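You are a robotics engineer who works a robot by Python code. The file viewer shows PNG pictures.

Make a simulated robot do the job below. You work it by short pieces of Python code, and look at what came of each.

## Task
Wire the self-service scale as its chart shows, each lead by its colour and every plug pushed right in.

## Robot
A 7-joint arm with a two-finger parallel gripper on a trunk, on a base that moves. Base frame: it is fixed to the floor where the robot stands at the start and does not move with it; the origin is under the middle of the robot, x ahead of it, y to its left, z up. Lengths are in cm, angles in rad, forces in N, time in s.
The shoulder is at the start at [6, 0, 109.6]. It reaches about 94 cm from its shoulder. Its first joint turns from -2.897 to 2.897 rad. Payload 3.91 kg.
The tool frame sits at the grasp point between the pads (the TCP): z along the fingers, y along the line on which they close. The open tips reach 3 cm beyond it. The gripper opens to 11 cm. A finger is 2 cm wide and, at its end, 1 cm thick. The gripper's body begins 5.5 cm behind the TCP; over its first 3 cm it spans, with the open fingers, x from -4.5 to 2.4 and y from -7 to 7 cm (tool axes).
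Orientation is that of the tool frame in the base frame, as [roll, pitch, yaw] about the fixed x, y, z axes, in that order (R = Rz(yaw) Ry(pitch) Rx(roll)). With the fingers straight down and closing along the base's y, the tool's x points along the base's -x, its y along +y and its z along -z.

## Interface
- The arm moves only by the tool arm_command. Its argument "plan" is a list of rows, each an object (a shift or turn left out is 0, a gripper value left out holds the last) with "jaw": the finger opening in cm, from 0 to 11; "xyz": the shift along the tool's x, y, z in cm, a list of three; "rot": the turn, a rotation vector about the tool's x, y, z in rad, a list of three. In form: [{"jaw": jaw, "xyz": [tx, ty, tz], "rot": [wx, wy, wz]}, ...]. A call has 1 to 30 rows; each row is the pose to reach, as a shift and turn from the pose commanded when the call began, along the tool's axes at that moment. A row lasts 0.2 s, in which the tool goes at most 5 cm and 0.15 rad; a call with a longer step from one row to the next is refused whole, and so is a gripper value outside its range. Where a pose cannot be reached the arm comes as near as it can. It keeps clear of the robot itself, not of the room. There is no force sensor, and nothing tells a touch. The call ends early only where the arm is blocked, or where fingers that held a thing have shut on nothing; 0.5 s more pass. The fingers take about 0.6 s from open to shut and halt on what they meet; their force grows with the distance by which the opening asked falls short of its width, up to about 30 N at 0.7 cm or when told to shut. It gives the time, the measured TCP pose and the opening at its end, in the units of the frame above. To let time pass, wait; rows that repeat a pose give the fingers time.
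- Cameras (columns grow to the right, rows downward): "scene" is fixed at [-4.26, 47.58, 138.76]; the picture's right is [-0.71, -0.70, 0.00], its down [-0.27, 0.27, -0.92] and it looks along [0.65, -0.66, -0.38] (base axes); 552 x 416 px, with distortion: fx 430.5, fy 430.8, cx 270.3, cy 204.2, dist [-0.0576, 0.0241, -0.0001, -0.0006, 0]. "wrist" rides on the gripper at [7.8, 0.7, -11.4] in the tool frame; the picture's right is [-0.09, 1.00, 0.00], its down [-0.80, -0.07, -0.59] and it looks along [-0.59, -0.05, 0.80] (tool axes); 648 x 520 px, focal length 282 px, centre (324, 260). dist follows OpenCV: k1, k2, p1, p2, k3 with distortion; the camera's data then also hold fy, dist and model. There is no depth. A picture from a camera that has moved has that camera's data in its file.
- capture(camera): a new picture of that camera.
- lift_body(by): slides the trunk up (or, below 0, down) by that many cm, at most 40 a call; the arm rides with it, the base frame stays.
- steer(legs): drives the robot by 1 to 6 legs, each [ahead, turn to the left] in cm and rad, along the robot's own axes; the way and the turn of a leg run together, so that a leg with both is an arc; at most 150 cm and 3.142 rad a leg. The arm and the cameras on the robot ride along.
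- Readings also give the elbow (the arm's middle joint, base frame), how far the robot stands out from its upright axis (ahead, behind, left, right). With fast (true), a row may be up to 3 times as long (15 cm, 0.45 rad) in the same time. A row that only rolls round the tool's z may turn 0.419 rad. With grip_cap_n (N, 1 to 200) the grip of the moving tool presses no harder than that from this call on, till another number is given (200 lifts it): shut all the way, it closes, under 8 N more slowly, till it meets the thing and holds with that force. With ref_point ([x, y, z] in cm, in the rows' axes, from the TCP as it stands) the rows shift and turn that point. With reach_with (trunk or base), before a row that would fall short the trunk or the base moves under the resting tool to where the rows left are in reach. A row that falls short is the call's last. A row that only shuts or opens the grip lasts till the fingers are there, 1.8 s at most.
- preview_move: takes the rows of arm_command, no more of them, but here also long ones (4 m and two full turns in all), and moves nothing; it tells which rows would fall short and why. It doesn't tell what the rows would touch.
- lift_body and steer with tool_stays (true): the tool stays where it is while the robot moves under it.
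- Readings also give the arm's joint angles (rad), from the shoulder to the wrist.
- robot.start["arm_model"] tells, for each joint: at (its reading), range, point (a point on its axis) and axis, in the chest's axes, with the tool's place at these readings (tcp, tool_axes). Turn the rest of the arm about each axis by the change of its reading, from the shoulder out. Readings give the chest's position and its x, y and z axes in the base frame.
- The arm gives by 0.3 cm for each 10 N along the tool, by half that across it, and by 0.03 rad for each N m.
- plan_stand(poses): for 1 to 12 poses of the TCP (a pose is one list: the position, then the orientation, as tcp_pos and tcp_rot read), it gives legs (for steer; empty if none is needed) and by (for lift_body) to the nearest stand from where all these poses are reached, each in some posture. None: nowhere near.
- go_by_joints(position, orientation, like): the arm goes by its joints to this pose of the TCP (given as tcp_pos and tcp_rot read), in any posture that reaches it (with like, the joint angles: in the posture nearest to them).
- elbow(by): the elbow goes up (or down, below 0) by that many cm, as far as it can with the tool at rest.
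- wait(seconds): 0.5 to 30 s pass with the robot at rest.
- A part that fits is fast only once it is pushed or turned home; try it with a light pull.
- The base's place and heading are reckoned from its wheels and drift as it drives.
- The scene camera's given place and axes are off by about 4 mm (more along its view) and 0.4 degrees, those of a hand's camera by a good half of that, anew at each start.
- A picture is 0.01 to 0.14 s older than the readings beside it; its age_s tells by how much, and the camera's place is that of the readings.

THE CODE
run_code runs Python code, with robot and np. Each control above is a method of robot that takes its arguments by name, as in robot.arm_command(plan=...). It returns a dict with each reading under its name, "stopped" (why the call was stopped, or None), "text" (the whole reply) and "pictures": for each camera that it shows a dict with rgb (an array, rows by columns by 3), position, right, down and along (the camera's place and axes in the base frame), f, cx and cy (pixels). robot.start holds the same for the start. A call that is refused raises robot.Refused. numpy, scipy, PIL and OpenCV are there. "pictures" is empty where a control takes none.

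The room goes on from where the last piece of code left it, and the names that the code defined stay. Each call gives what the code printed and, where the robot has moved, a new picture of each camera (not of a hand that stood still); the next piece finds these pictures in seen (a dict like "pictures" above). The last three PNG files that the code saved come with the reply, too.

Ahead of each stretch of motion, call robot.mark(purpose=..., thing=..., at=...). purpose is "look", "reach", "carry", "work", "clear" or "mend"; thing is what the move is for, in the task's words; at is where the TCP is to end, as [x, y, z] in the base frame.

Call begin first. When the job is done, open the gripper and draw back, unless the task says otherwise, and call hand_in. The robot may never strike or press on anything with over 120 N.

Request:
begin()

```text
The code runs in /workdir/runs/start0.
time_s: 0.0
tcp_pos: [23.93, -25.24, 125.94]
tcp_rot: [-3.141, -0.001, 3.141]
finger_gap: 11.0
joint angles: [0.257, -0.26, -0.55, 1.923, -0.136, 1.443, -0.773]
elbow: [-0.91, -0.31, 147.01]
trunk travel left (down, up): [-54.1, 6.9]
robot x, y, heading: [0.06, 0.21, 0.0]
stands out: [29.4, 25.0, 25.8, 32.2]
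chest position: [-0.1, 0.04, 109.59]
chest axes: [[1.0, 0.0, 0.0], [0.0, 1.0, 0.0], [0.0, 0.0, 1.0]]
at 0 s; pictures: scene, wrist
```

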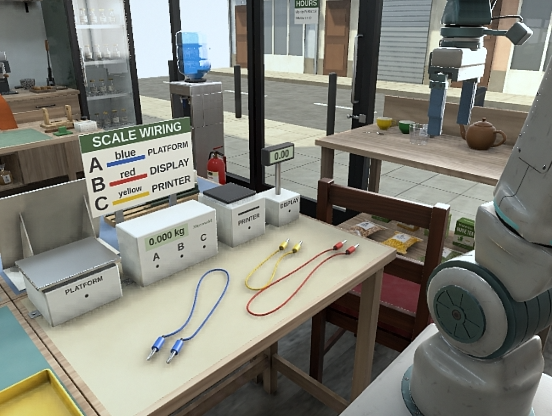

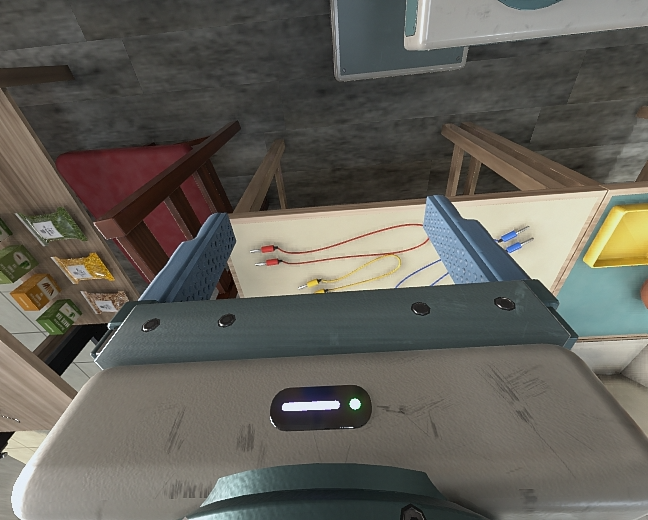

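```python
import cv2, json
from PIL import Image
S=robot.start
for k,v in S.items():
    if k not in('pictures',): print(k, v)
for c,p in S['pictures'].items():
    print(c,{k:v for k,v in p.items() if k!='rgb'})
im=S['pictures']['scene']['rgb']
Image.fromarray(im).resize((552*3,416*3),Image.LANCZOS).save('s0.png')
Image.fromarray(im[110:380,0:380]).resize((380*4,270*4),Image.BICUBIC).save('s1.png')
im=S['pictures']['wrist']['rgb']
Image.fromarray(im[170:320,210:620]).resize((410*4,150*4),Image.BICUBIC).save('w1.png')
```

```text
stopped None
text time_s: 0.0
tcp_pos: [23.93, -25.24, 125.94]
tcp_rot: [-3.141, -0.001, 3.141]
finger_gap: 11.0
joint angles: [0.257, -0.26, -0.55, 1.923, -0.136, 1.443, -0.773]
elbow: [-0.91, -0.31, 147.01]
trunk travel left (down, up): [-54.1, 6.9]
robot x, y, heading: [0.06, 0.21, 0.0]
stands out: [29.4, 25.0, 25.8, 32.2]
chest position: [-0.1, 0.04, 109.59]
chest axes: [[1.0, 0.0, 0.0], [0.0, 1.0, 0.0], [0.0, 0.0, 1.0]]
time_s 0.0
tcp_pos [23.93, -25.24, 125.94]
tcp_rot [-3.141, -0.001, 3.141]
finger_gap 11.0
joint angles [0.257, -0.26, -0.55, 1.923, -0.136, 1.443, -0.773]
elbow [-0.91, -0.31, 147.01]
trunk travel left (down, up) [-54.1, 6.9]
robot x, y, heading [0.06, 0.21, 0.0]
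stands out [29.4, 25.0, 25.8, 32.2]
chest position [-0.1, 0.04, 109.59]
chest axes [[1.0, 0.0, 0.0], [0.0, 1.0, 0.0], [0.0, 0.0, 1.0]]
arm_model {'at': [0.25639, -0.25988, -0.54995, 1.92265, -0.13579, 1.44304, -0.7737], 'range': [[-2.86234, 2.86234], [-1.46608, 2.05949], [-2.56563, 2.56563], [0.03491, 2.56563], [-2.86234, 2.86234], [-2.00713, 2.00713], [-3.00197, 3.00197]], 'point': [[6.0, 0.0, -15.99], [6.0, 0.0, 0.01], [3.17, 0.74, 11.02], [-0.93, -0.23, 37.56], [7.0, -8.69, 39.85], [23.88, -25.19, 36.82], [23.88, -25.19, 29.82]], 'axis': [[0.0, 0.0, -1.0], [0.2536, 0.9673, 0.0], [-0.2486, 0.0652, 0.9664], [0.7047, 0.6966, 0.1343], [0.7095, -0.6932, -0.1273], [0.6988, 0.7153, 0.0], [0.0001, 0.0, -1.0]], 'slides': [False, False, False, False, False, False, False], 'tcp': [23.88, -25.19, 16.32], 'tool_axes': [[-1.0, 0.0001, -0.0001], [0.0001, 1.0, 0.0], [0.0001, 0.0, -1.0]]}
scene {'position': array([ -4.26,  47.58, 138.76]), 'right': array([-0.7106, -0.7036,  0.    ]), 'down': array([-0.2684,  0.271 , -0.9244]), 'along': array([ 0.6504, -0.6569, -0.3814]), 'f': 430.5, 'cx': 270.3, 'cy': 204.2, 'fy': 430.8, 'dist': array([-0.0576,  0.0241, -0.0001, -0.0006,  0.    ]), 'model': 'radial', 'age_s': 0.088}
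wrist {'position': array([ 16.11, -24.38, 137.39]), 'right': array([0.0868, 0.9962, 0.0014]), 'down': array([ 0.8003, -0.0705,  0.5955]), 'along': array([ 0.5933, -0.0506, -0.8033]), 'f': 281.5, 'cx': 324.0, 'cy': 260.0, 'age_s': 0.013}
at 0 s; pictures: s0.png, s1.png, w1.png
```

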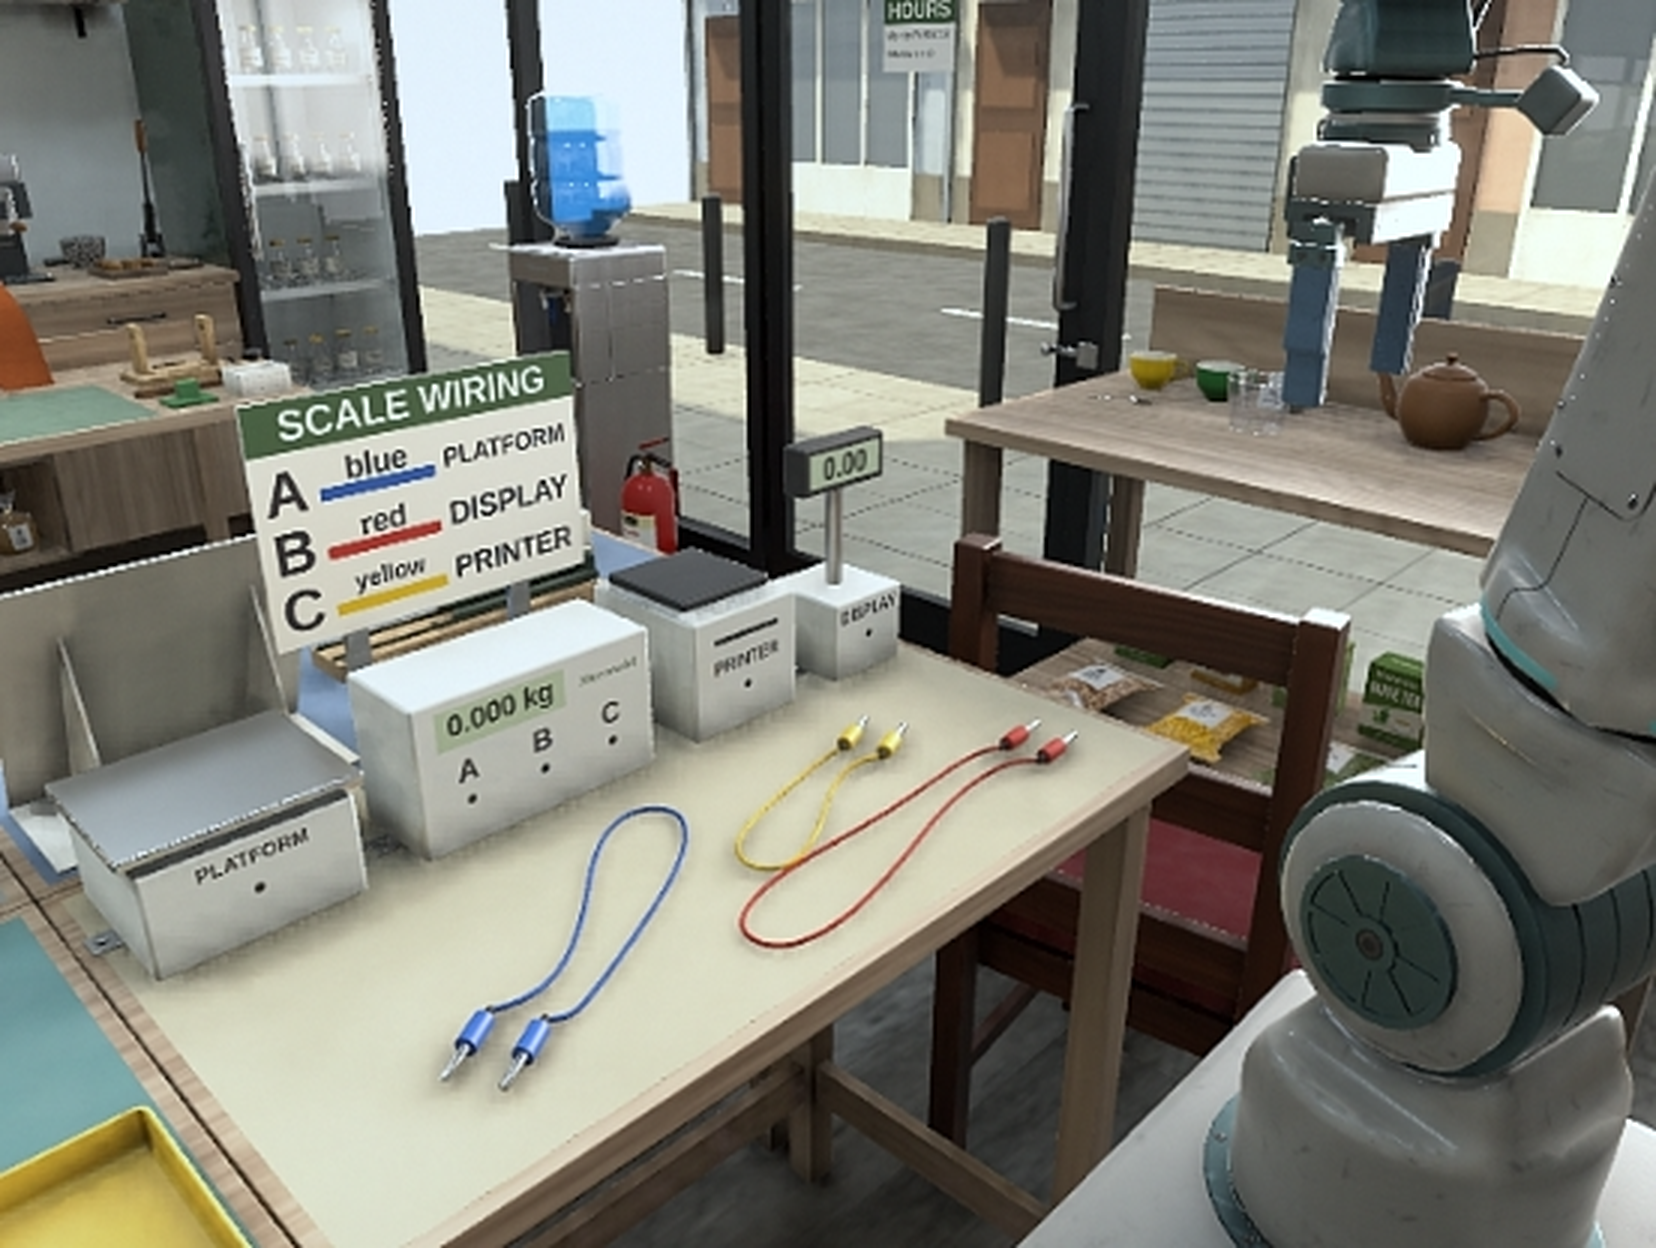

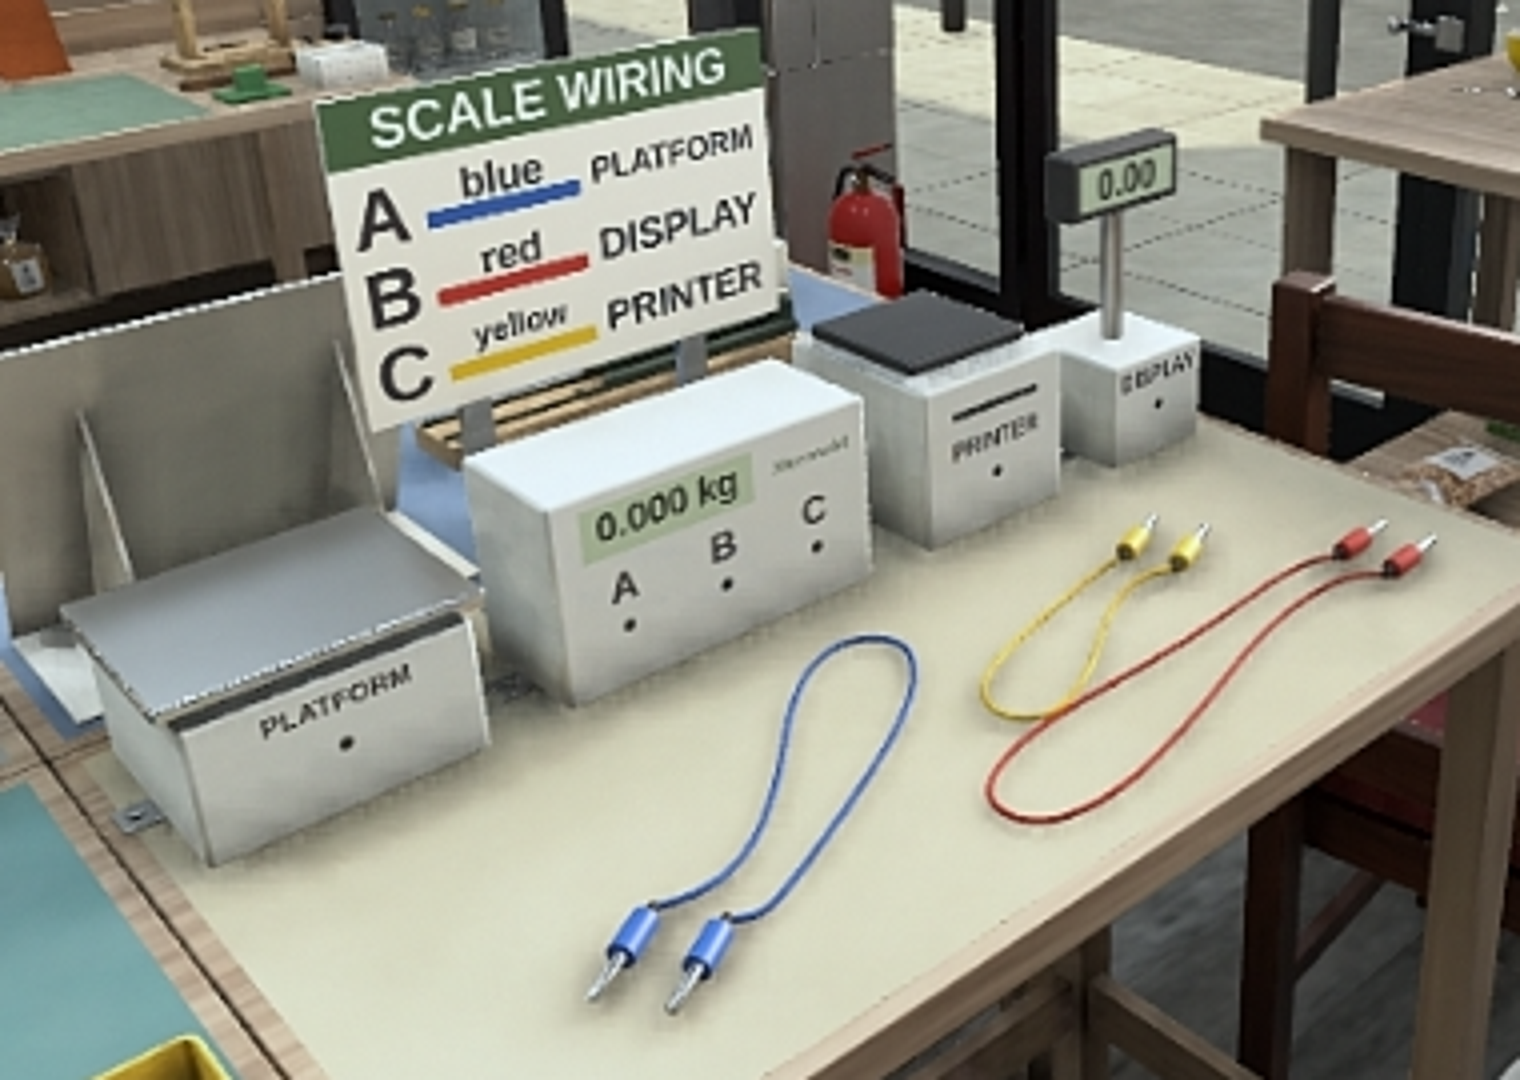

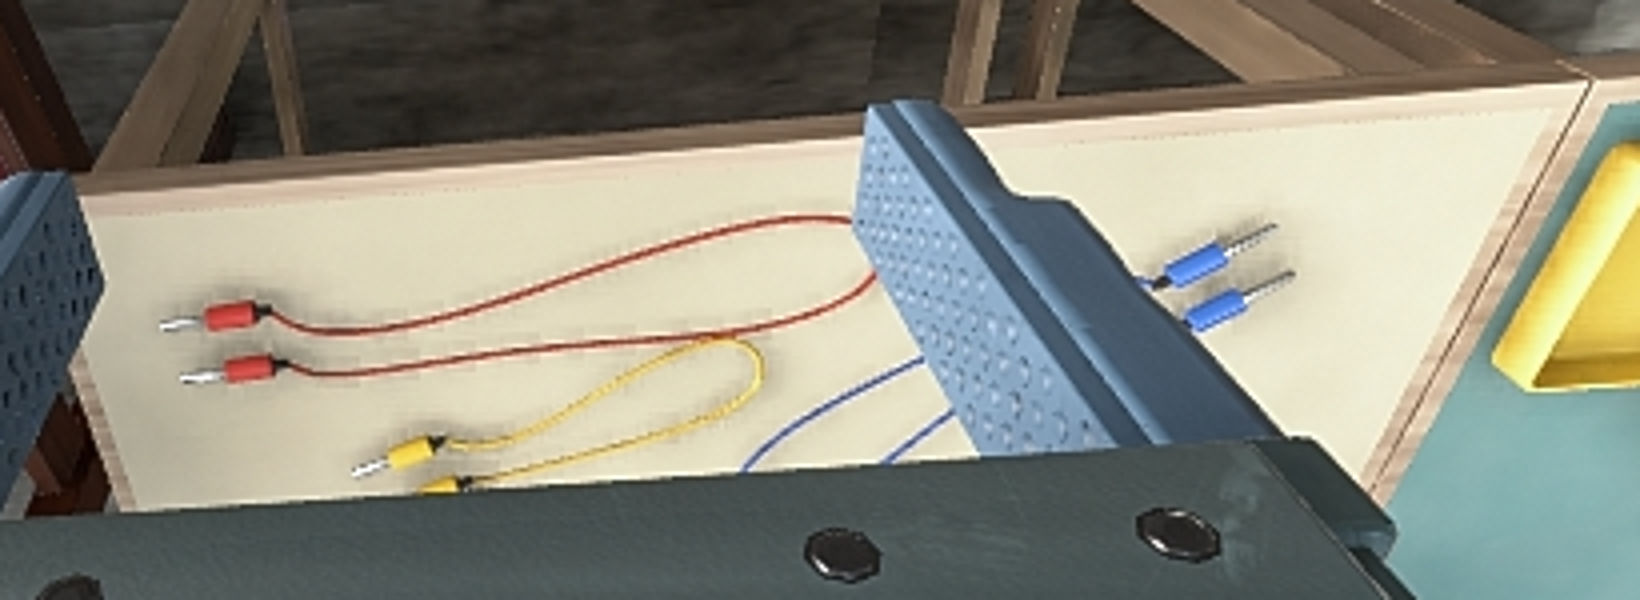

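```python
from scipy.spatial.transform import Rotation as Rot
from scipy.optimize import least_squares
np.set_printoptions(precision=3,suppress=True,linewidth=150)
def ray(p,uv):
    u,v=uv
    if 'dist' in p and p['dist'] is not None:
        K=np.array([[p['f'],0,p['cx']],[0,p.get('fy',p['f']),p['cy']],[0,0,1.]])
        x,y=cv2.undistortPoints(np.array([[[u,v]]],float),K,np.array(p['dist'],float))[0,0]
    else:
        x=(u-p['cx'])/p['f'];y=(v-p['cy'])/p['f']
    d=np.array(p['along'])+x*np.array(p['right'])+y*np.array(p['down'])
    return np.array(p['position'],float),d/np.linalg.norm(d)
def proj(p,X):
    X=np.atleast_2d(np.array(X,float))-np.array(p['position'])
    z=X@p['along'];x=X@p['right']/z;y=X@p['down']/z
    if 'dist' in p and p['dist'] is not None:
        k1,k2,p1,p2,k3=p['dist'];r2=x*x+y*y
        s=1+k1*r2+k2*r2*r2+k3*r2**3
        x,y=x*s+2*p1*x*y+p2*(r2+2*x*x),y*s+p1*(r2+2*y*y)+2*p2*x*y
    return np.stack([p['cx']+p['f']*x,p['cy']+p.get('fy',p['f'])*y],-1).squeeze()
def tri(rs):
    A=np.zeros((3,3));b=np.zeros(3)
    for o,d in rs:
        M=np.eye(3)-np.outer(d,d);A+=M;b+=M@o
    X=np.linalg.solve(A,b)
    return X,[float(np.linalg.norm(np.cross(X-o,d))) for o,d in rs]
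def onz(p,uv,z):
    o,d=ray(p,uv);return o+d*(z-o[2])/d[2]
def unc(X,Y,x0,y0,s): return ((X+.5)/s-.5+x0,(Y+.5)/s-.5+y0)
sc0=S['pictures']['scene'];wr0=S['pictures']['wrist']
pts={'b1':((633,937),(1216,311)),'b1t':((592,998),(1294,273)),'b2':((709,950),(1195,265)),'b2t':((671,1010),(1277,227)),
'y2':((1187,552),(411,454)),'y2t':((1207,524),(353,473)),'r1':((1353,542),(249,369)),'r1t':((1386,521),(181,378)),'r2':((1403,560),(231,316)),'r2t':((1435,536),(161,325))}
for k,(a,b) in pts.items():
    print(k,*tri([ray(sc0,unc(*a,0,110,4)),ray(wr0,unc(*b,210,170,4))]))
```

```text
b1 [56.522 16.482 83.171] [0.11142541895341496, 0.11142541895341937]
b1t [54.211 20.058 83.209] [0.1182255505581839, 0.1182255505581782]
b2 [53.259 14.378 83.101] [0.13017357180849673, 0.13017357180848924]
b2t [50.954 17.97  83.312] [0.10178447375024924, 0.10178447375023325]
y2 [ 63.722 -31.4    82.893] [0.20450798072074547, 0.20450798072073678]
y2t [ 65.18  -35.323  82.943] [0.359632567432327, 0.3596325674323078]
r1 [ 56.218 -40.387  82.953] [0.37182527858347847, 0.3718252785834784]
r1t [ 56.52  -44.665  82.924] [0.3452084021390044, 0.3452084021389659]
r2 [ 52.253 -40.661  82.974] [0.3528147905053561, 0.35281479050535675]
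r2t [ 52.464 -44.833  83.136] [0.39514244623623773, 0.39514244623624656]
at 0 s; pictures: none, as the robot has not moved
```

```python
zt=82.2
U=lambda X,Y:unc(X,Y,0,110,4)
bot={'platL':(213,866),'platR':(491,745),'mainL':(573,708),'mainR':(873,570),'prL':(931,549),'prR':(1060,492),'dL':(1115,467),'dR':(1198,431)}
B={k:onz(sc0,U(*v),zt) for k,v in bot.items()}
for k in B:print(k,B[k])
def onplane(p,uv,P0,n):
    o,d=ray(p,uv);return o+d*((P0-o)@n)/(d@n)
socks={'PLAT':((346,743),'plat'),'A':((629,625),'main'),'B':((727,584),'main'),'C':((817,546),'main'),'PR':((997,470),'pr'),'D':((1158,403),'d')}
for k,(uv,b) in socks.items():
    e=B[b+'R']-B[b+'L'];n=np.cross(e,[0,0,1]);n/=np.linalg.norm(n)
    print(k,onplane(sc0,U(*uv),B[b+'L'],n),n)
for k,uv,b in [('plat top',(175,735),'plat'),('plat top',(468,612),'plat'),('main top',(548,511),'main'),('main top',(861,397),'main'),('pr',(927,397),'pr'),('pr',(1060,352),'pr'),('d',(1117,368),'d'),('d',(1200,338),'d')]:
    e=B[b+'R']-B[b+'L'];n=np.cross(e,[0,0,1]);n/=np.linalg.norm(n)
    print(k,onplane(sc0,U(*uv),B[b+'L'],n))
for k,uv in {'y1':(1133,543),'y1t':(1155,515)}.items(): print(k,onz(sc0,U(*uv),83.0))
# top-down
def topdown(p,z,x0,x1,y0,y1,s):
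    xs=np.arange(x1,x0,-1/s);ys=np.arange(y1,y0,-1/s)
    XX,YY=np.meshgrid(xs,ys,indexing='ij')
    uv=proj(p,np.stack([XX.ravel(),YY.ravel(),np.full(XX.size,z)],1)).reshape(XX.shape+(2,)).astype(np.float32)
    im=cv2.remap(p['rgb'],uv[...,0],uv[...,1],cv2.INTER_CUBIC)
    im=np.ascontiguousarray(im)
    for x in range(int(np.ceil(x0/10))*10,int(x1),10):
        r=int((x1-x)*s);cv2.line(im,(0,r),(im.shape[1],r),(0,0,0),1);cv2.putText(im,str(x),(2,r-2),0,.5,(255,0,255),1)
    for y in range(int(np.ceil(y0/10))*10,int(y1),10):
        c=int((y1-y)*s);cv2.line(im,(c,0),(c,im.shape[0]),(0,0,0),1);cv2.putText(im,str(y),(c+2,14),0,.5,(255,0,255),1)
    return im
Image.fromarray(topdown(sc0,82.5,35,105,-60,40,12)).save('td.png')
```

```text
platL [77.675 28.559 82.2  ]
platR [77.581 12.955 82.2  ]
mainL [77.669  7.633 82.2  ]
mainR [ 78.311 -15.581  82.2  ]
prL [ 77.812 -20.331  82.2  ]
prR [ 77.824 -32.929  82.2  ]
dL [ 77.911 -38.929  82.2  ]
dR [ 77.828 -48.473  82.2  ]
PLAT [77.628 20.805 86.069] [-1.     0.006  0.   ]
A [77.789  3.298 85.996] [-1.    -0.028  0.   ]
B [77.987 -3.855 85.887] [-1.    -0.028  0.   ]
C [ 78.185 -11.019  85.801] [-1.    -0.028  0.   ]
PR [ 77.818 -26.671  86.126] [-1.    -0.001  0.   ]
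D [ 77.87  -43.666  86.097] [-1.     0.009  0.   ]
plat top [77.677 28.812 90.336]
plat top [77.581 13.042 90.956]
main top [77.672  7.518 95.169]
main top [ 78.304 -15.352  95.029]
pr [ 77.813 -20.49   93.624]
pr [ 77.824 -33.007  93.346]
d [ 77.91  -39.059  90.338]
d [ 77.828 -48.4    90.206]
y1 [ 67.422 -29.75   83.   ]
y1t [ 69.214 -33.95   83.   ]
at 0 s; pictures: td.png
```

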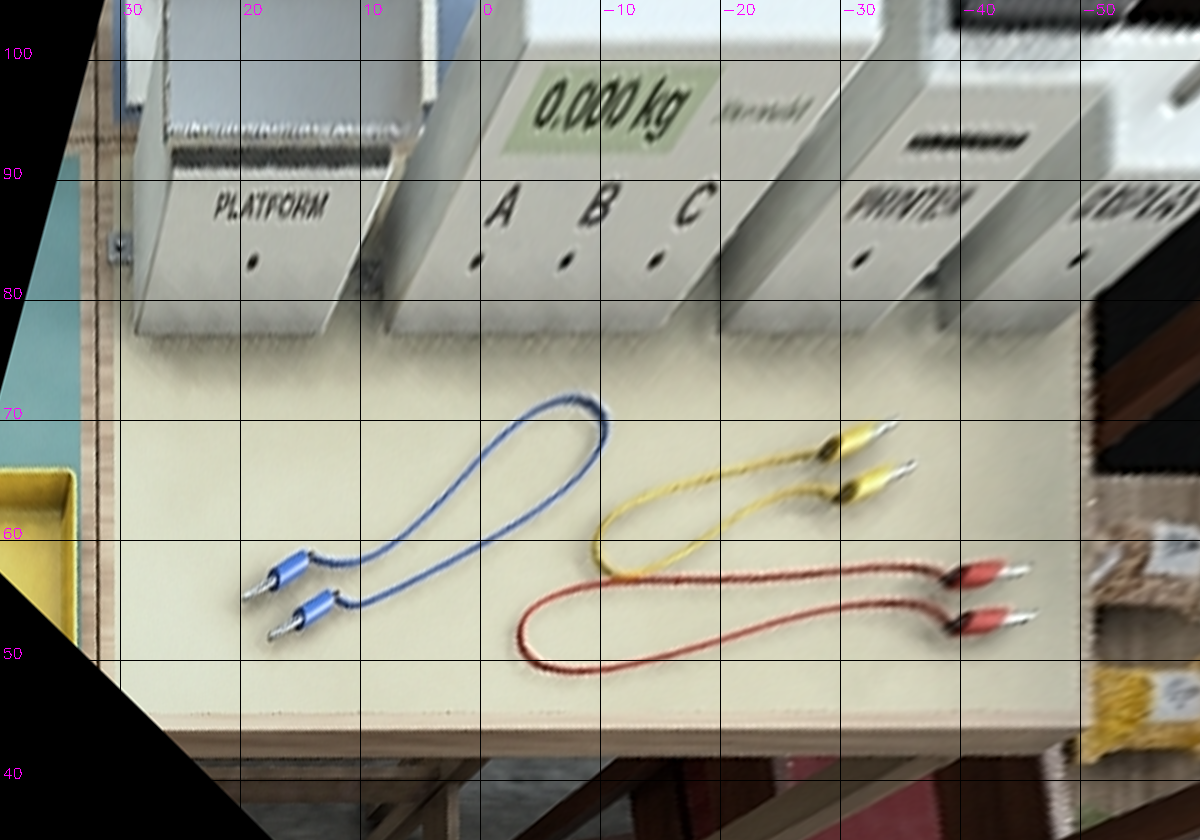

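```python
def crop(p,x0,y0,w,h,s,name=None,marks=None,interp=cv2.INTER_CUBIC,lines=None):
    x0=int(max(0,min(x0,p['rgb'].shape[1]-w)));y0=int(max(0,min(y0,p['rgb'].shape[0]-h)))
    im=cv2.resize(np.ascontiguousarray(p['rgb'][y0:y0+h,x0:x0+w]),None,fx=s,fy=s,interpolation=interp)
    f=lambda uv:(int(round((uv[0]-x0+.5)*s-.5)),int(round((uv[1]-y0+.5)*s-.5)))
    if marks is not None:
        for uv in np.atleast_2d(marks): cv2.drawMarker(im,f(uv),(255,0,255),cv2.MARKER_CROSS,9,1)
    if lines is not None:
        for L in lines: cv2.polylines(im,[np.array([f(u) for u in L],np.int32)],False,(0,255,0),1,cv2.LINE_AA)
    if name: Image.fromarray(im).save(name); print(name,'origin',x0,y0,'scale',s)
    return im
def RT(r): return Rot.from_euler('xyz',r['tcp_rot']).as_matrix(),np.array(r['tcp_pos'],float)
R0,t0=RT(S)
box=[[(x,y,z) for x,y in [(-4.5,-7),(-4.5,7),(2.4,7),(2.4,-7),(-4.5,-7)]] for z in(-5.5,-8.5)]+[[(-1,s*5.5,3),(1,s*5.5,3),(1,s*6.5,3),(-1,s*6.5,3),(-1,s*5.5,3)] for s in(1,-1)]
crop(sc0,410,0,135,150,8,'h.png',lines=[proj(sc0,np.array(b)@R0.T+t0) for b in box])
crop(wr0,80,170,520,220,3,'h2.png',lines=[proj(wr0,np.array(b)@R0.T+t0) for b in box[2:]])
def Rg(yaw,th):
    a=np.array([np.cos(yaw),np.sin(yaw),0]);up=np.array([0,0,1.])
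    z=a*np.sin(th)-up*np.cos(th);x=-a*np.cos(th)-up*np.sin(th)
    return np.stack([x,np.cross(z,x),z],1)
TH=np.radians(26)
def pose(P,yaw,th=TH,off=2.5):
    R=Rg(yaw,th);return R,np.array(P,float)-R[:,2]*off
def pl(R,t): return [float(v) for v in list(t)+list(Rot.from_matrix(R).as_euler('xyz'))]
G={'b1':((56.5,16.5,83.1),123),'b2':((53.3,14.4,83.1),123),'y1':((67.4,-29.8,83.1),-68),'y2':((63.7,-31.4,83.1),-68),'r1':((56.2,-40.4,83.1),-87),'r2':((52.3,-40.7,83.1),-87)}
SK={'PLAT':20.8,'A':3.3,'B':-3.8,'C':-10.8,'PR':-26.7,'D':-43.7}
ps=[pl(*pose(P,np.radians(y))) for P,y in G.values()]+[pl(*pose((76.8,y,86),0)) for y in SK.values()]
print(robot.plan_stand(poses=ps))
print([m for m in dir(robot) if not m.startswith('_')])
```

```text
h.png origin 410 0 scale 8
h2.png origin 80 170 scale 3
{'stopped': None, 'text': 'legs: [[0.0, -0.464], [16.77, 0.0], [0.0, 0.464]]\nby: 0.0', 'legs': [[0.0, -0.464], [16.77, 0.0], [0.0, 0.464]], 'by': 0.0, 'pictures': {}}
['Refused', 'start']
at 0 s; pictures: scene, wrist, h.png, h2.png
```

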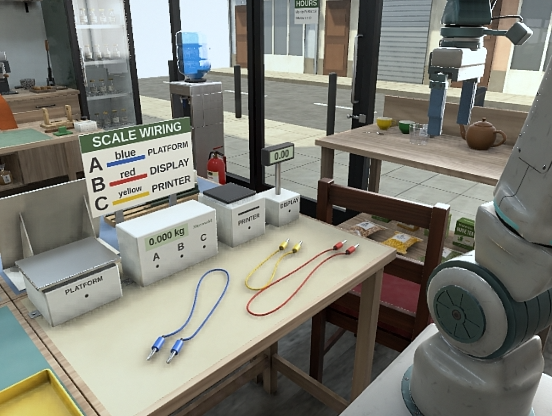

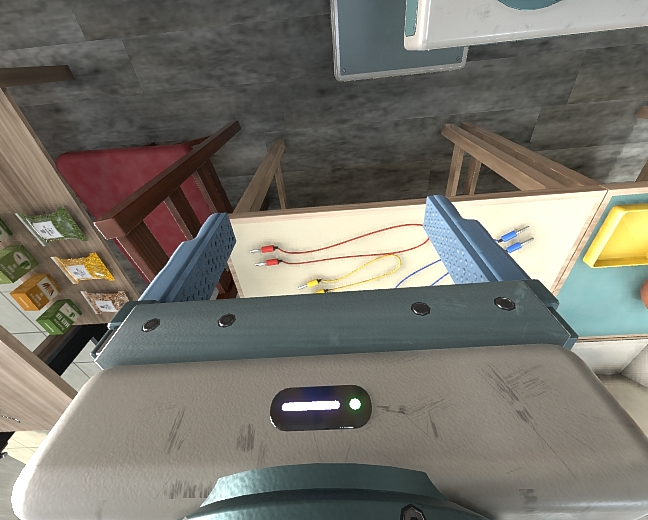

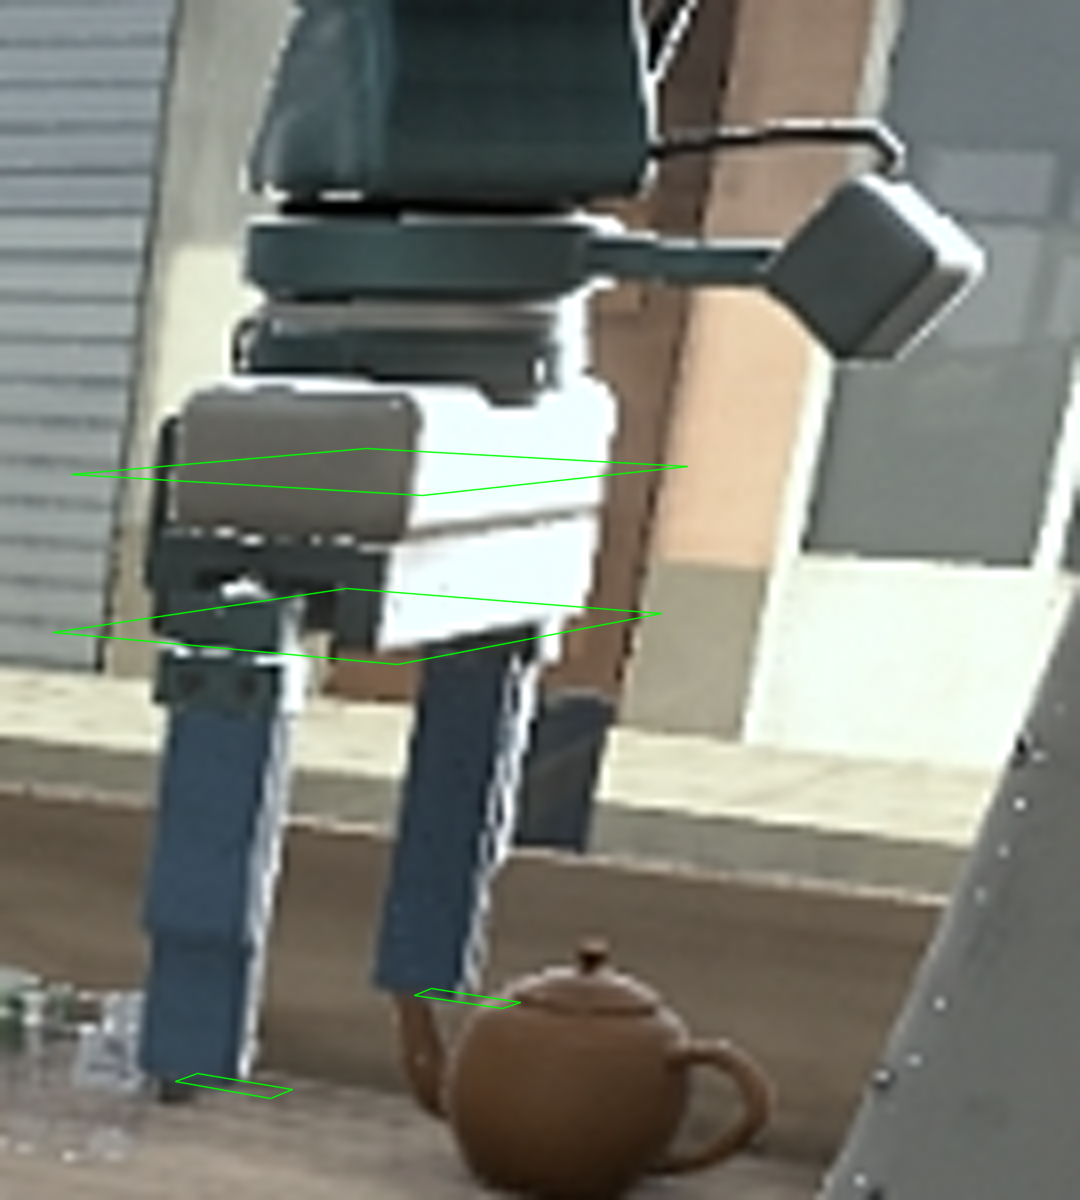

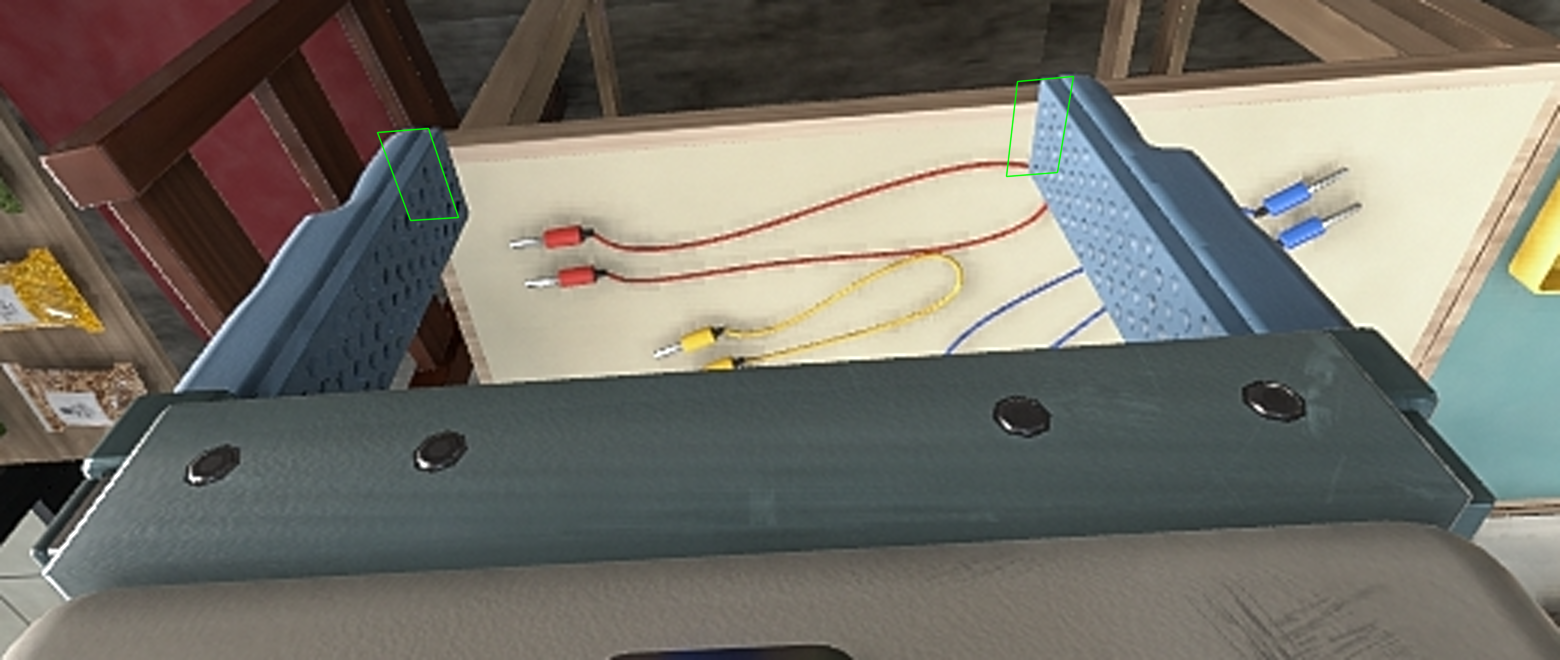

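```python
AM=S['arm_model'];qa=np.array(AM['at']);QR=np.array(AM['range']);AP=np.array(AM['point']);AX=np.array(AM['axis']);AX/=np.linalg.norm(AX,axis=1)[:,None]
def fk(q,chest):
    R=np.eye(3);t=np.zeros(3);pts=[]
    for i in range(7):
        pts.append(R@AP[i]+t+chest)
        Ri=Rot.from_rotvec(AX[i]*(q[i]-qa[i])).as_matrix()
        t=t+R@(AP[i]-Ri@AP[i]);R=R@Ri
    return R@np.array(AM['tool_axes']).T,R@np.array(AM['tcp'])+t+chest,np.array(pts)
def ik(R,t,q0,chest,w=0.3):
    def f(q):
        Rq,tq,_=fk(q,chest);return np.r_[tq-t,30*Rot.from_matrix(Rq@R.T).as_rotvec(),w*(q-q0)]
    s=least_squares(f,np.clip(q0,QR[:,0]+.02,QR[:,1]-.02),bounds=(QR[:,0]+.01,QR[:,1]-.01));return s.x,np.linalg.norm(s.fun[:6])
for bx in(0,8,10):
    ch=np.array([bx-.1,0,109.6]);print('bx',bx);q=qa.copy()
    for g,s_ in [('b1','A'),('b2','PLAT'),('y1','C'),('y2','PR'),('r1','B'),('r2','D')]:
        q,e=ik(*pose(G[g][0],np.radians(G[g][1])),q,ch);print(g,q,round(e,2),fk(q,ch)[2][3])
        q,e=ik(*pose((76.8,SK[s_],86),0),q,ch);print(s_,q,round(e,2),fk(q,ch)[2][3])
# robot base and table edge from the wrist picture
print(onz(wr0,(400,200),82.2),onz(wr0,(240,214),82.2))
print('chair',tri([ray(sc0,unc(1325,615,0,0,3)),ray(wr0,(103,228))]))
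```

```text
bx 0
b1 [ 0.166  0.984  0.46   1.573  0.04   0.839 -2.036] 0.01 [ 39.232  -3.897 127.828]
A [-0.266  0.987 -0.349  1.388  0.627  0.399 -0.399] 0.01 [ 38.724   7.609 127.575]
b2 [ 0.178  0.911  0.402  1.714  0.126  0.773 -2.136] 0.01 [ 37.816  -4.248 130.137]
PLAT [-0.609  1.104 -0.528  1.212  0.575  0.518  0.001] 0.02 [ 36.029  18.687 123.791]
y1 [-0.126  1.204 -0.832  1.361  0.737  0.573  0.441] 0.0 [ 42.347   1.784 120.859]
C [ 0.069  0.984 -0.178  1.345  0.532  0.415 -0.581] 0.01 [ 39.474  -3.004 127.549]
y2 [-0.087  1.125 -0.768  1.498  0.727  0.468  0.352] 0.01 [ 41.452   0.471 123.535]
PR [ 0.3    1.109 -0.23   1.082  0.651  0.62  -0.832] 0.01 [ 39.706 -11.376 123.242]
r1 [-0.009  1.208 -0.928  1.501  0.857  0.582  0.456] 0.01 [ 42.252  -2.713 120.979]
B [-0.099  0.975 -0.264  1.386  0.595  0.395 -0.508] 0.01 [ 39.33    2.323 127.916]
r2 [ 0.028  1.12  -0.853  1.636  0.834  0.467  0.378] 0.01 [ 41.087  -3.832 123.937]
D [ 0.563  1.529 -0.616  0.213  0.941  1.076 -0.784] 1.33 [ 36.939 -22.19  108.107]
bx 8
b1 [ 0.277  0.898  0.578  1.884 -0.051  0.647 -1.949] 0.01 [ 44.941  -6.68  130.82 ]
A [-0.243  0.818 -0.247  1.736  0.73   0.195 -0.576] 0.02 [ 43.466   6.373 132.92 ]
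b2 [ 0.248  0.815  0.47   2.008  0.125  0.587 -2.135] 0.01 [ 43.381  -5.695 133.2  ]
PLAT [ 0.1    1.022  0.733  1.578  1.713 -0.694 -1.762] 0.01 [ 47.87   -0.879 127.026]
y1 [ 0.66   0.914  0.376  1.693  1.837 -0.608 -1.297] 0.0 [ 40.231 -18.667 130.013]
C [ 0.731  0.993  0.774  1.697  1.808 -0.471 -2.336] 0.01 [ 40.45  -20.276 128.104]
y2 [ 0.78   0.888  0.445  1.799  1.696 -0.607 -1.217] 0.01 [ 37.545 -21.086 130.926]
PR [ 0.358  0.927 -0.17   1.471  0.805  0.452 -1.115] 0.01 [ 44.225 -12.042 129.446]
r1 [ 0.005  1.092 -0.888  1.777  1.035  0.422  0.143] 0.01 [ 48.71   -3.125 124.991]
B [-0.021  0.806 -0.127  1.734  0.642  0.186 -0.653] 0.01 [ 43.926   0.163 133.201]
r2 [ 0.118  0.971 -0.746  1.886  0.948  0.268  0.1  ] 0.01 [ 46.304  -6.445 128.755]
D [ 0.546  1.19  -0.34   0.933  0.833  0.817 -1.14 ] 0.01 [ 44.517 -20.091 120.429]
bx 10
b1 [ 0.305  0.883  0.608  1.955 -0.08   0.602 -1.918] 0.01 [ 46.426  -7.337 131.344]
A [-0.222  0.78  -0.207  1.813  0.759  0.144 -0.625] 0.02 [ 44.699   5.685 134.031]
b2 [ 0.267  0.797  0.49   2.075  0.121  0.542 -2.131] 0.01 [ 44.838  -6.065 133.773]
PLAT [ 0.093  0.98   0.71   1.656  1.686 -0.667 -1.687] 0.01 [ 49.141  -0.62  128.391]
y1 [ 0.659  0.878  0.343  1.765  1.801 -0.565 -1.244] 0.0 [ 41.59  -18.293 131.138]
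C [ 0.068  0.795 -0.19   1.774  1.034  0.244 -1.143] 0.02 [ 45.5    -2.738 133.578]
y2 [-0.113  0.994 -0.776  1.867  1.162  0.3   -0.194] 0.01 [ 49.317   1.121 128.052]
PR [ 0.248  0.917 -0.354  1.55   1.089  0.516 -1.335] 0.01 [ 46.902  -9.203 129.914]
r1 [-0.027  1.116 -0.952  1.838  1.212  0.45  -0.026] 0.01 [ 51.065  -2.141 124.339]
B [-0.031  0.774 -0.139  1.811  0.838  0.157 -0.851] 0.01 [ 45.139   0.373 134.166]
r2 [ 0.126  0.956 -0.754  1.942  1.1    0.248 -0.077] 0.01 [ 47.934  -6.688 129.287]
D [ 0.523  1.15  -0.399  1.043  0.935  0.806 -1.242] 0.01 [ 46.445 -19.308 121.952]
[ 42.591 -10.528  82.2  ] [ 42.854 -44.982  82.2  ]
chair (array([ 39.597, -67.339,  91.879]), [0.799855518452565, 0.7998555184525747])
at 0 s; pictures: none, as the robot has not moved
```

```python
from scipy.spatial.transform import Slerp
from scipy.interpolate import CubicSpline, PchipInterpolator
LOG=[]
CMD=[Rg(0,0),np.array(AM['tcp'])+np.array([0,0,109.6])]
def log(r,name):
    pics=dict(r.get('pictures',{}))
    for c in('scene','wrist'):
        if c not in pics: pics[c]=robot.capture(camera=c)['pictures'][c]
    R,t=RT(r);Rq,tq,_=fk(np.array(r['joint angles']),np.array(r['chest position']))
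    e=dict(name=name,R=R,t=t,q=np.array(r['joint angles']),chest=np.array(r['chest position']),cR=CMD[0].copy(),ct=CMD[1].copy(),gap=r['finger_gap'],**pics);LOG.append(e)
    print(len(LOG)-1,name,'t',r['time_s'],'stopped',r['stopped'],'gap',r['finger_gap'],'\n  tcp',t,'meas-cmd',t-CMD[1],'fk-cmd',tq-CMD[1],'rot err',Rot.from_matrix(R@CMD[0].T).as_rotvec(),'\n  q',e['q'],'chest',e['chest'],'elbow',r['elbow'])
    return e
def rows(seq):
    R0,t0=CMD;out=[]
    for R,t,j in seq:
        d={'xyz':[float(v) for v in R0.T@(t-t0)],'rot':[float(v) for v in Rot.from_matrix(R0.T@R).as_rotvec()]}
        if j is not None:d['jaw']=float(j)
        out.append(d)
    return out
def run(seq,name,**kw):
    r=robot.arm_command(plan=rows(seq),**kw)
    CMD[0],CMD[1]=seq[-1][0].copy(),np.array(seq[-1][1],float)
    if r['stopped']:print(r['text'])
    return log(r,name)
def bez(P,s):
    P=[np.array(p,float) for p in P]
    while len(P)>1:P=[a*(1-s)+b*s for a,b in zip(P,P[1:])]
    return P[0]
def ease(u,a=.25):
    u=np.clip(u,0,1);v=1/(1-a)
    return v*u*u/(2*a) if u<a else (1-v*(1-u)**2/(2*a) if u>1-a else v*(u-a/2))
def path(R1,t1,via=(),jaw=None,n=None,vmax=4.0,wmax=.14,r0=0,r1=1,start=None,nmin=2):
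    Ra,ta=start or CMD
    rv=Rot.from_matrix(R1@Ra.T).as_rotvec()
    for N in ([n] if n else range(nmin,31)):
        seq=[]
        for i in range(1,N+1):
            u=i/N
            seq.append((Rot.from_rotvec(rv*ease((u-r0)/(r1-r0),.15)).as_matrix()@Ra,bez([ta,*via,t1],ease(u)),jaw))
        al=[(Ra,ta,0)]+seq
        dv=max(np.linalg.norm(a[1]-b[1]) for a,b in zip(al,al[1:]));dw=max(Rot.from_matrix(a[0].T@b[0]).magnitude() for a,b in zip(al,al[1:]))
        if dv<=vmax and dw<=wmax:break
    return seq
def mark(p,th,at): robot.mark(purpose=p,thing=th,at=[float(v) for v in at])
Rb,tb=pose((56.5,16.5,83.1+5),np.radians(123))
mark('reach','blue lead, first plug',tb)
r=robot.steer(legs=[[7,0]]);print(r['text'])
```

```text
time_s: 1.3
tcp_pos: [31.08, -25.28, 125.98]
tcp_rot: [-3.141, -0.001, 3.14]
finger_gap: 11.0
joint angles: [0.257, -0.26, -0.55, 1.923, -0.136, 1.443, -0.773]
elbow: [6.08, -0.22, 147.15]
trunk travel left (down, up): [-54.1, 6.9]
robot x, y, heading: [6.85, 0.03, -0.002]
stands out: [29.4, 25.0, 25.8, 32.2]
chest position: [7.07, 0.11, 109.64]
chest axes: [[1.0, -0.0024, -0.0005], [0.0024, 1.0, 0.0], [0.0005, 0.0, 1.0]]
at 1 s; pictures: scene, wrist
```

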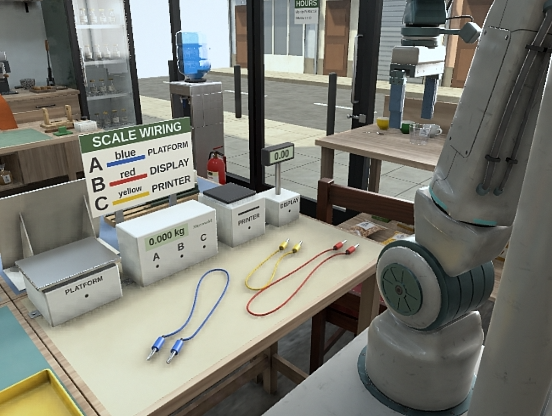

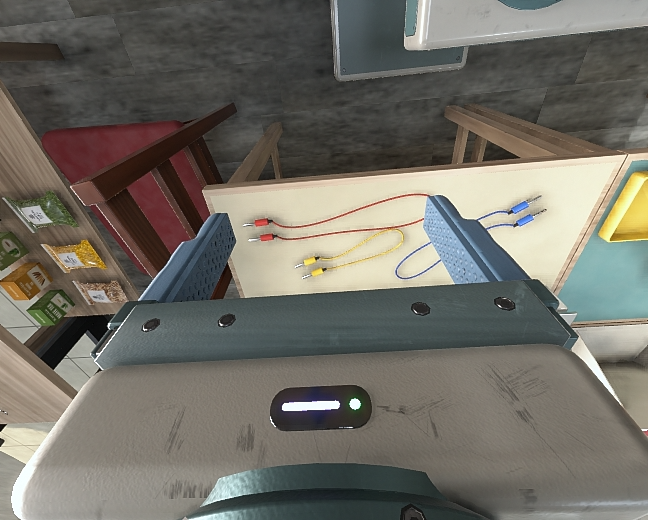

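```python
CMD[1]=CMD[1]+np.array([7.05,0,0])
e0=log(r,'after steer')
seq=path(Rb,tb,via=[(50,-12,118),tb+np.array([0,0,12])],jaw=3.2,vmax=4.5)
print(len(seq))
print(robot.preview_move(plan=rows(seq))['text'])
for e in (dict(R=R0,t=t0,wrist=wr0),e0):
    w=e['wrist'];print(e['R'].T@(w['position']-e['t']),e['R'].T@w['right'],e['R'].T@w['down'],e['R'].T@w['along'])
```

```text
0 after steer t 1.3 stopped None gap 11.0 
  tcp [ 31.08 -25.28 125.98] meas-cmd [ 0.15 -0.09  0.06] fk-cmd [-0.005  0.101  0.03 ] rot err [-0.001  0.001 -0.002] 
  q [ 0.257 -0.26  -0.55   1.923 -0.136  1.443 -0.773] chest [  7.07   0.11 109.64] elbow [6.08, -0.22, 147.15]
23
every row is in reach
[  7.832   0.849 -11.443] [-0.086  0.996 -0.002] [-0.8   -0.07  -0.596] [-0.594 -0.05   0.803]
[  7.812   0.661 -11.313] [-0.089  0.996 -0.001] [-0.801 -0.072 -0.595] [-0.593 -0.052  0.804]
at 1 s; pictures: scene, wrist
```

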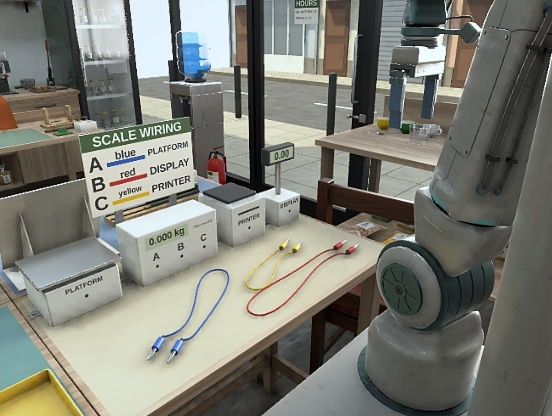

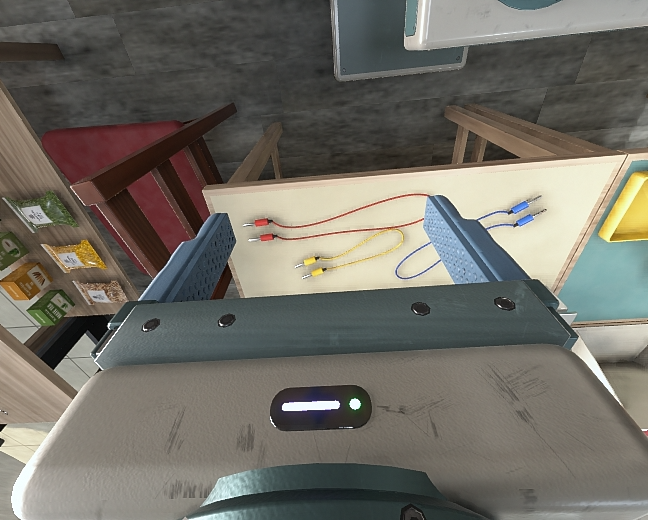

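```python
e=run(seq,'pre b1')
for x in LOG:
    w=x['wrist'];print(w['position'],x['cR'].T@(w['position']-x['ct']),x['R'].T@(w['position']-x['t']),x['cR'].T@w['right'],x['cR'].T@w['along'])
crop(e['wrist'],224,130,200,150,6,'a.png');crop(e['scene'],110,280,120,100,9,'b.png');
```

```text
1 pre b1 t 6.1 stopped None gap 3.19 
  tcp [57.38 15.67 90.32] meas-cmd [ 0.283  0.089 -0.027] fk-cmd [0.101 0.132 0.082] rot err [ 0.006 -0.003 -0.004] 
  q [-0.089  0.705  0.094  1.864  0.494  0.824 -2.363] chest [  7.02   0.13 109.61] elbow [40.65, 2.59, 136.26]
[ 23.28 -24.6  137.3 ] [  7.65   0.59 -11.38] [  7.812   0.661 -11.313] [-0.091  0.996 -0.   ] [-0.592 -0.054  0.804]
[63.23  5.18 97.21] [  7.834   0.521 -11.457] [  7.715   0.717 -11.476] [-0.091  0.996  0.003] [-0.593 -0.057  0.803]
a.png origin 224 130 scale 6
b.png origin 110 280 scale 9
at 6 s; pictures: scene, wrist, a.png, b.png
```

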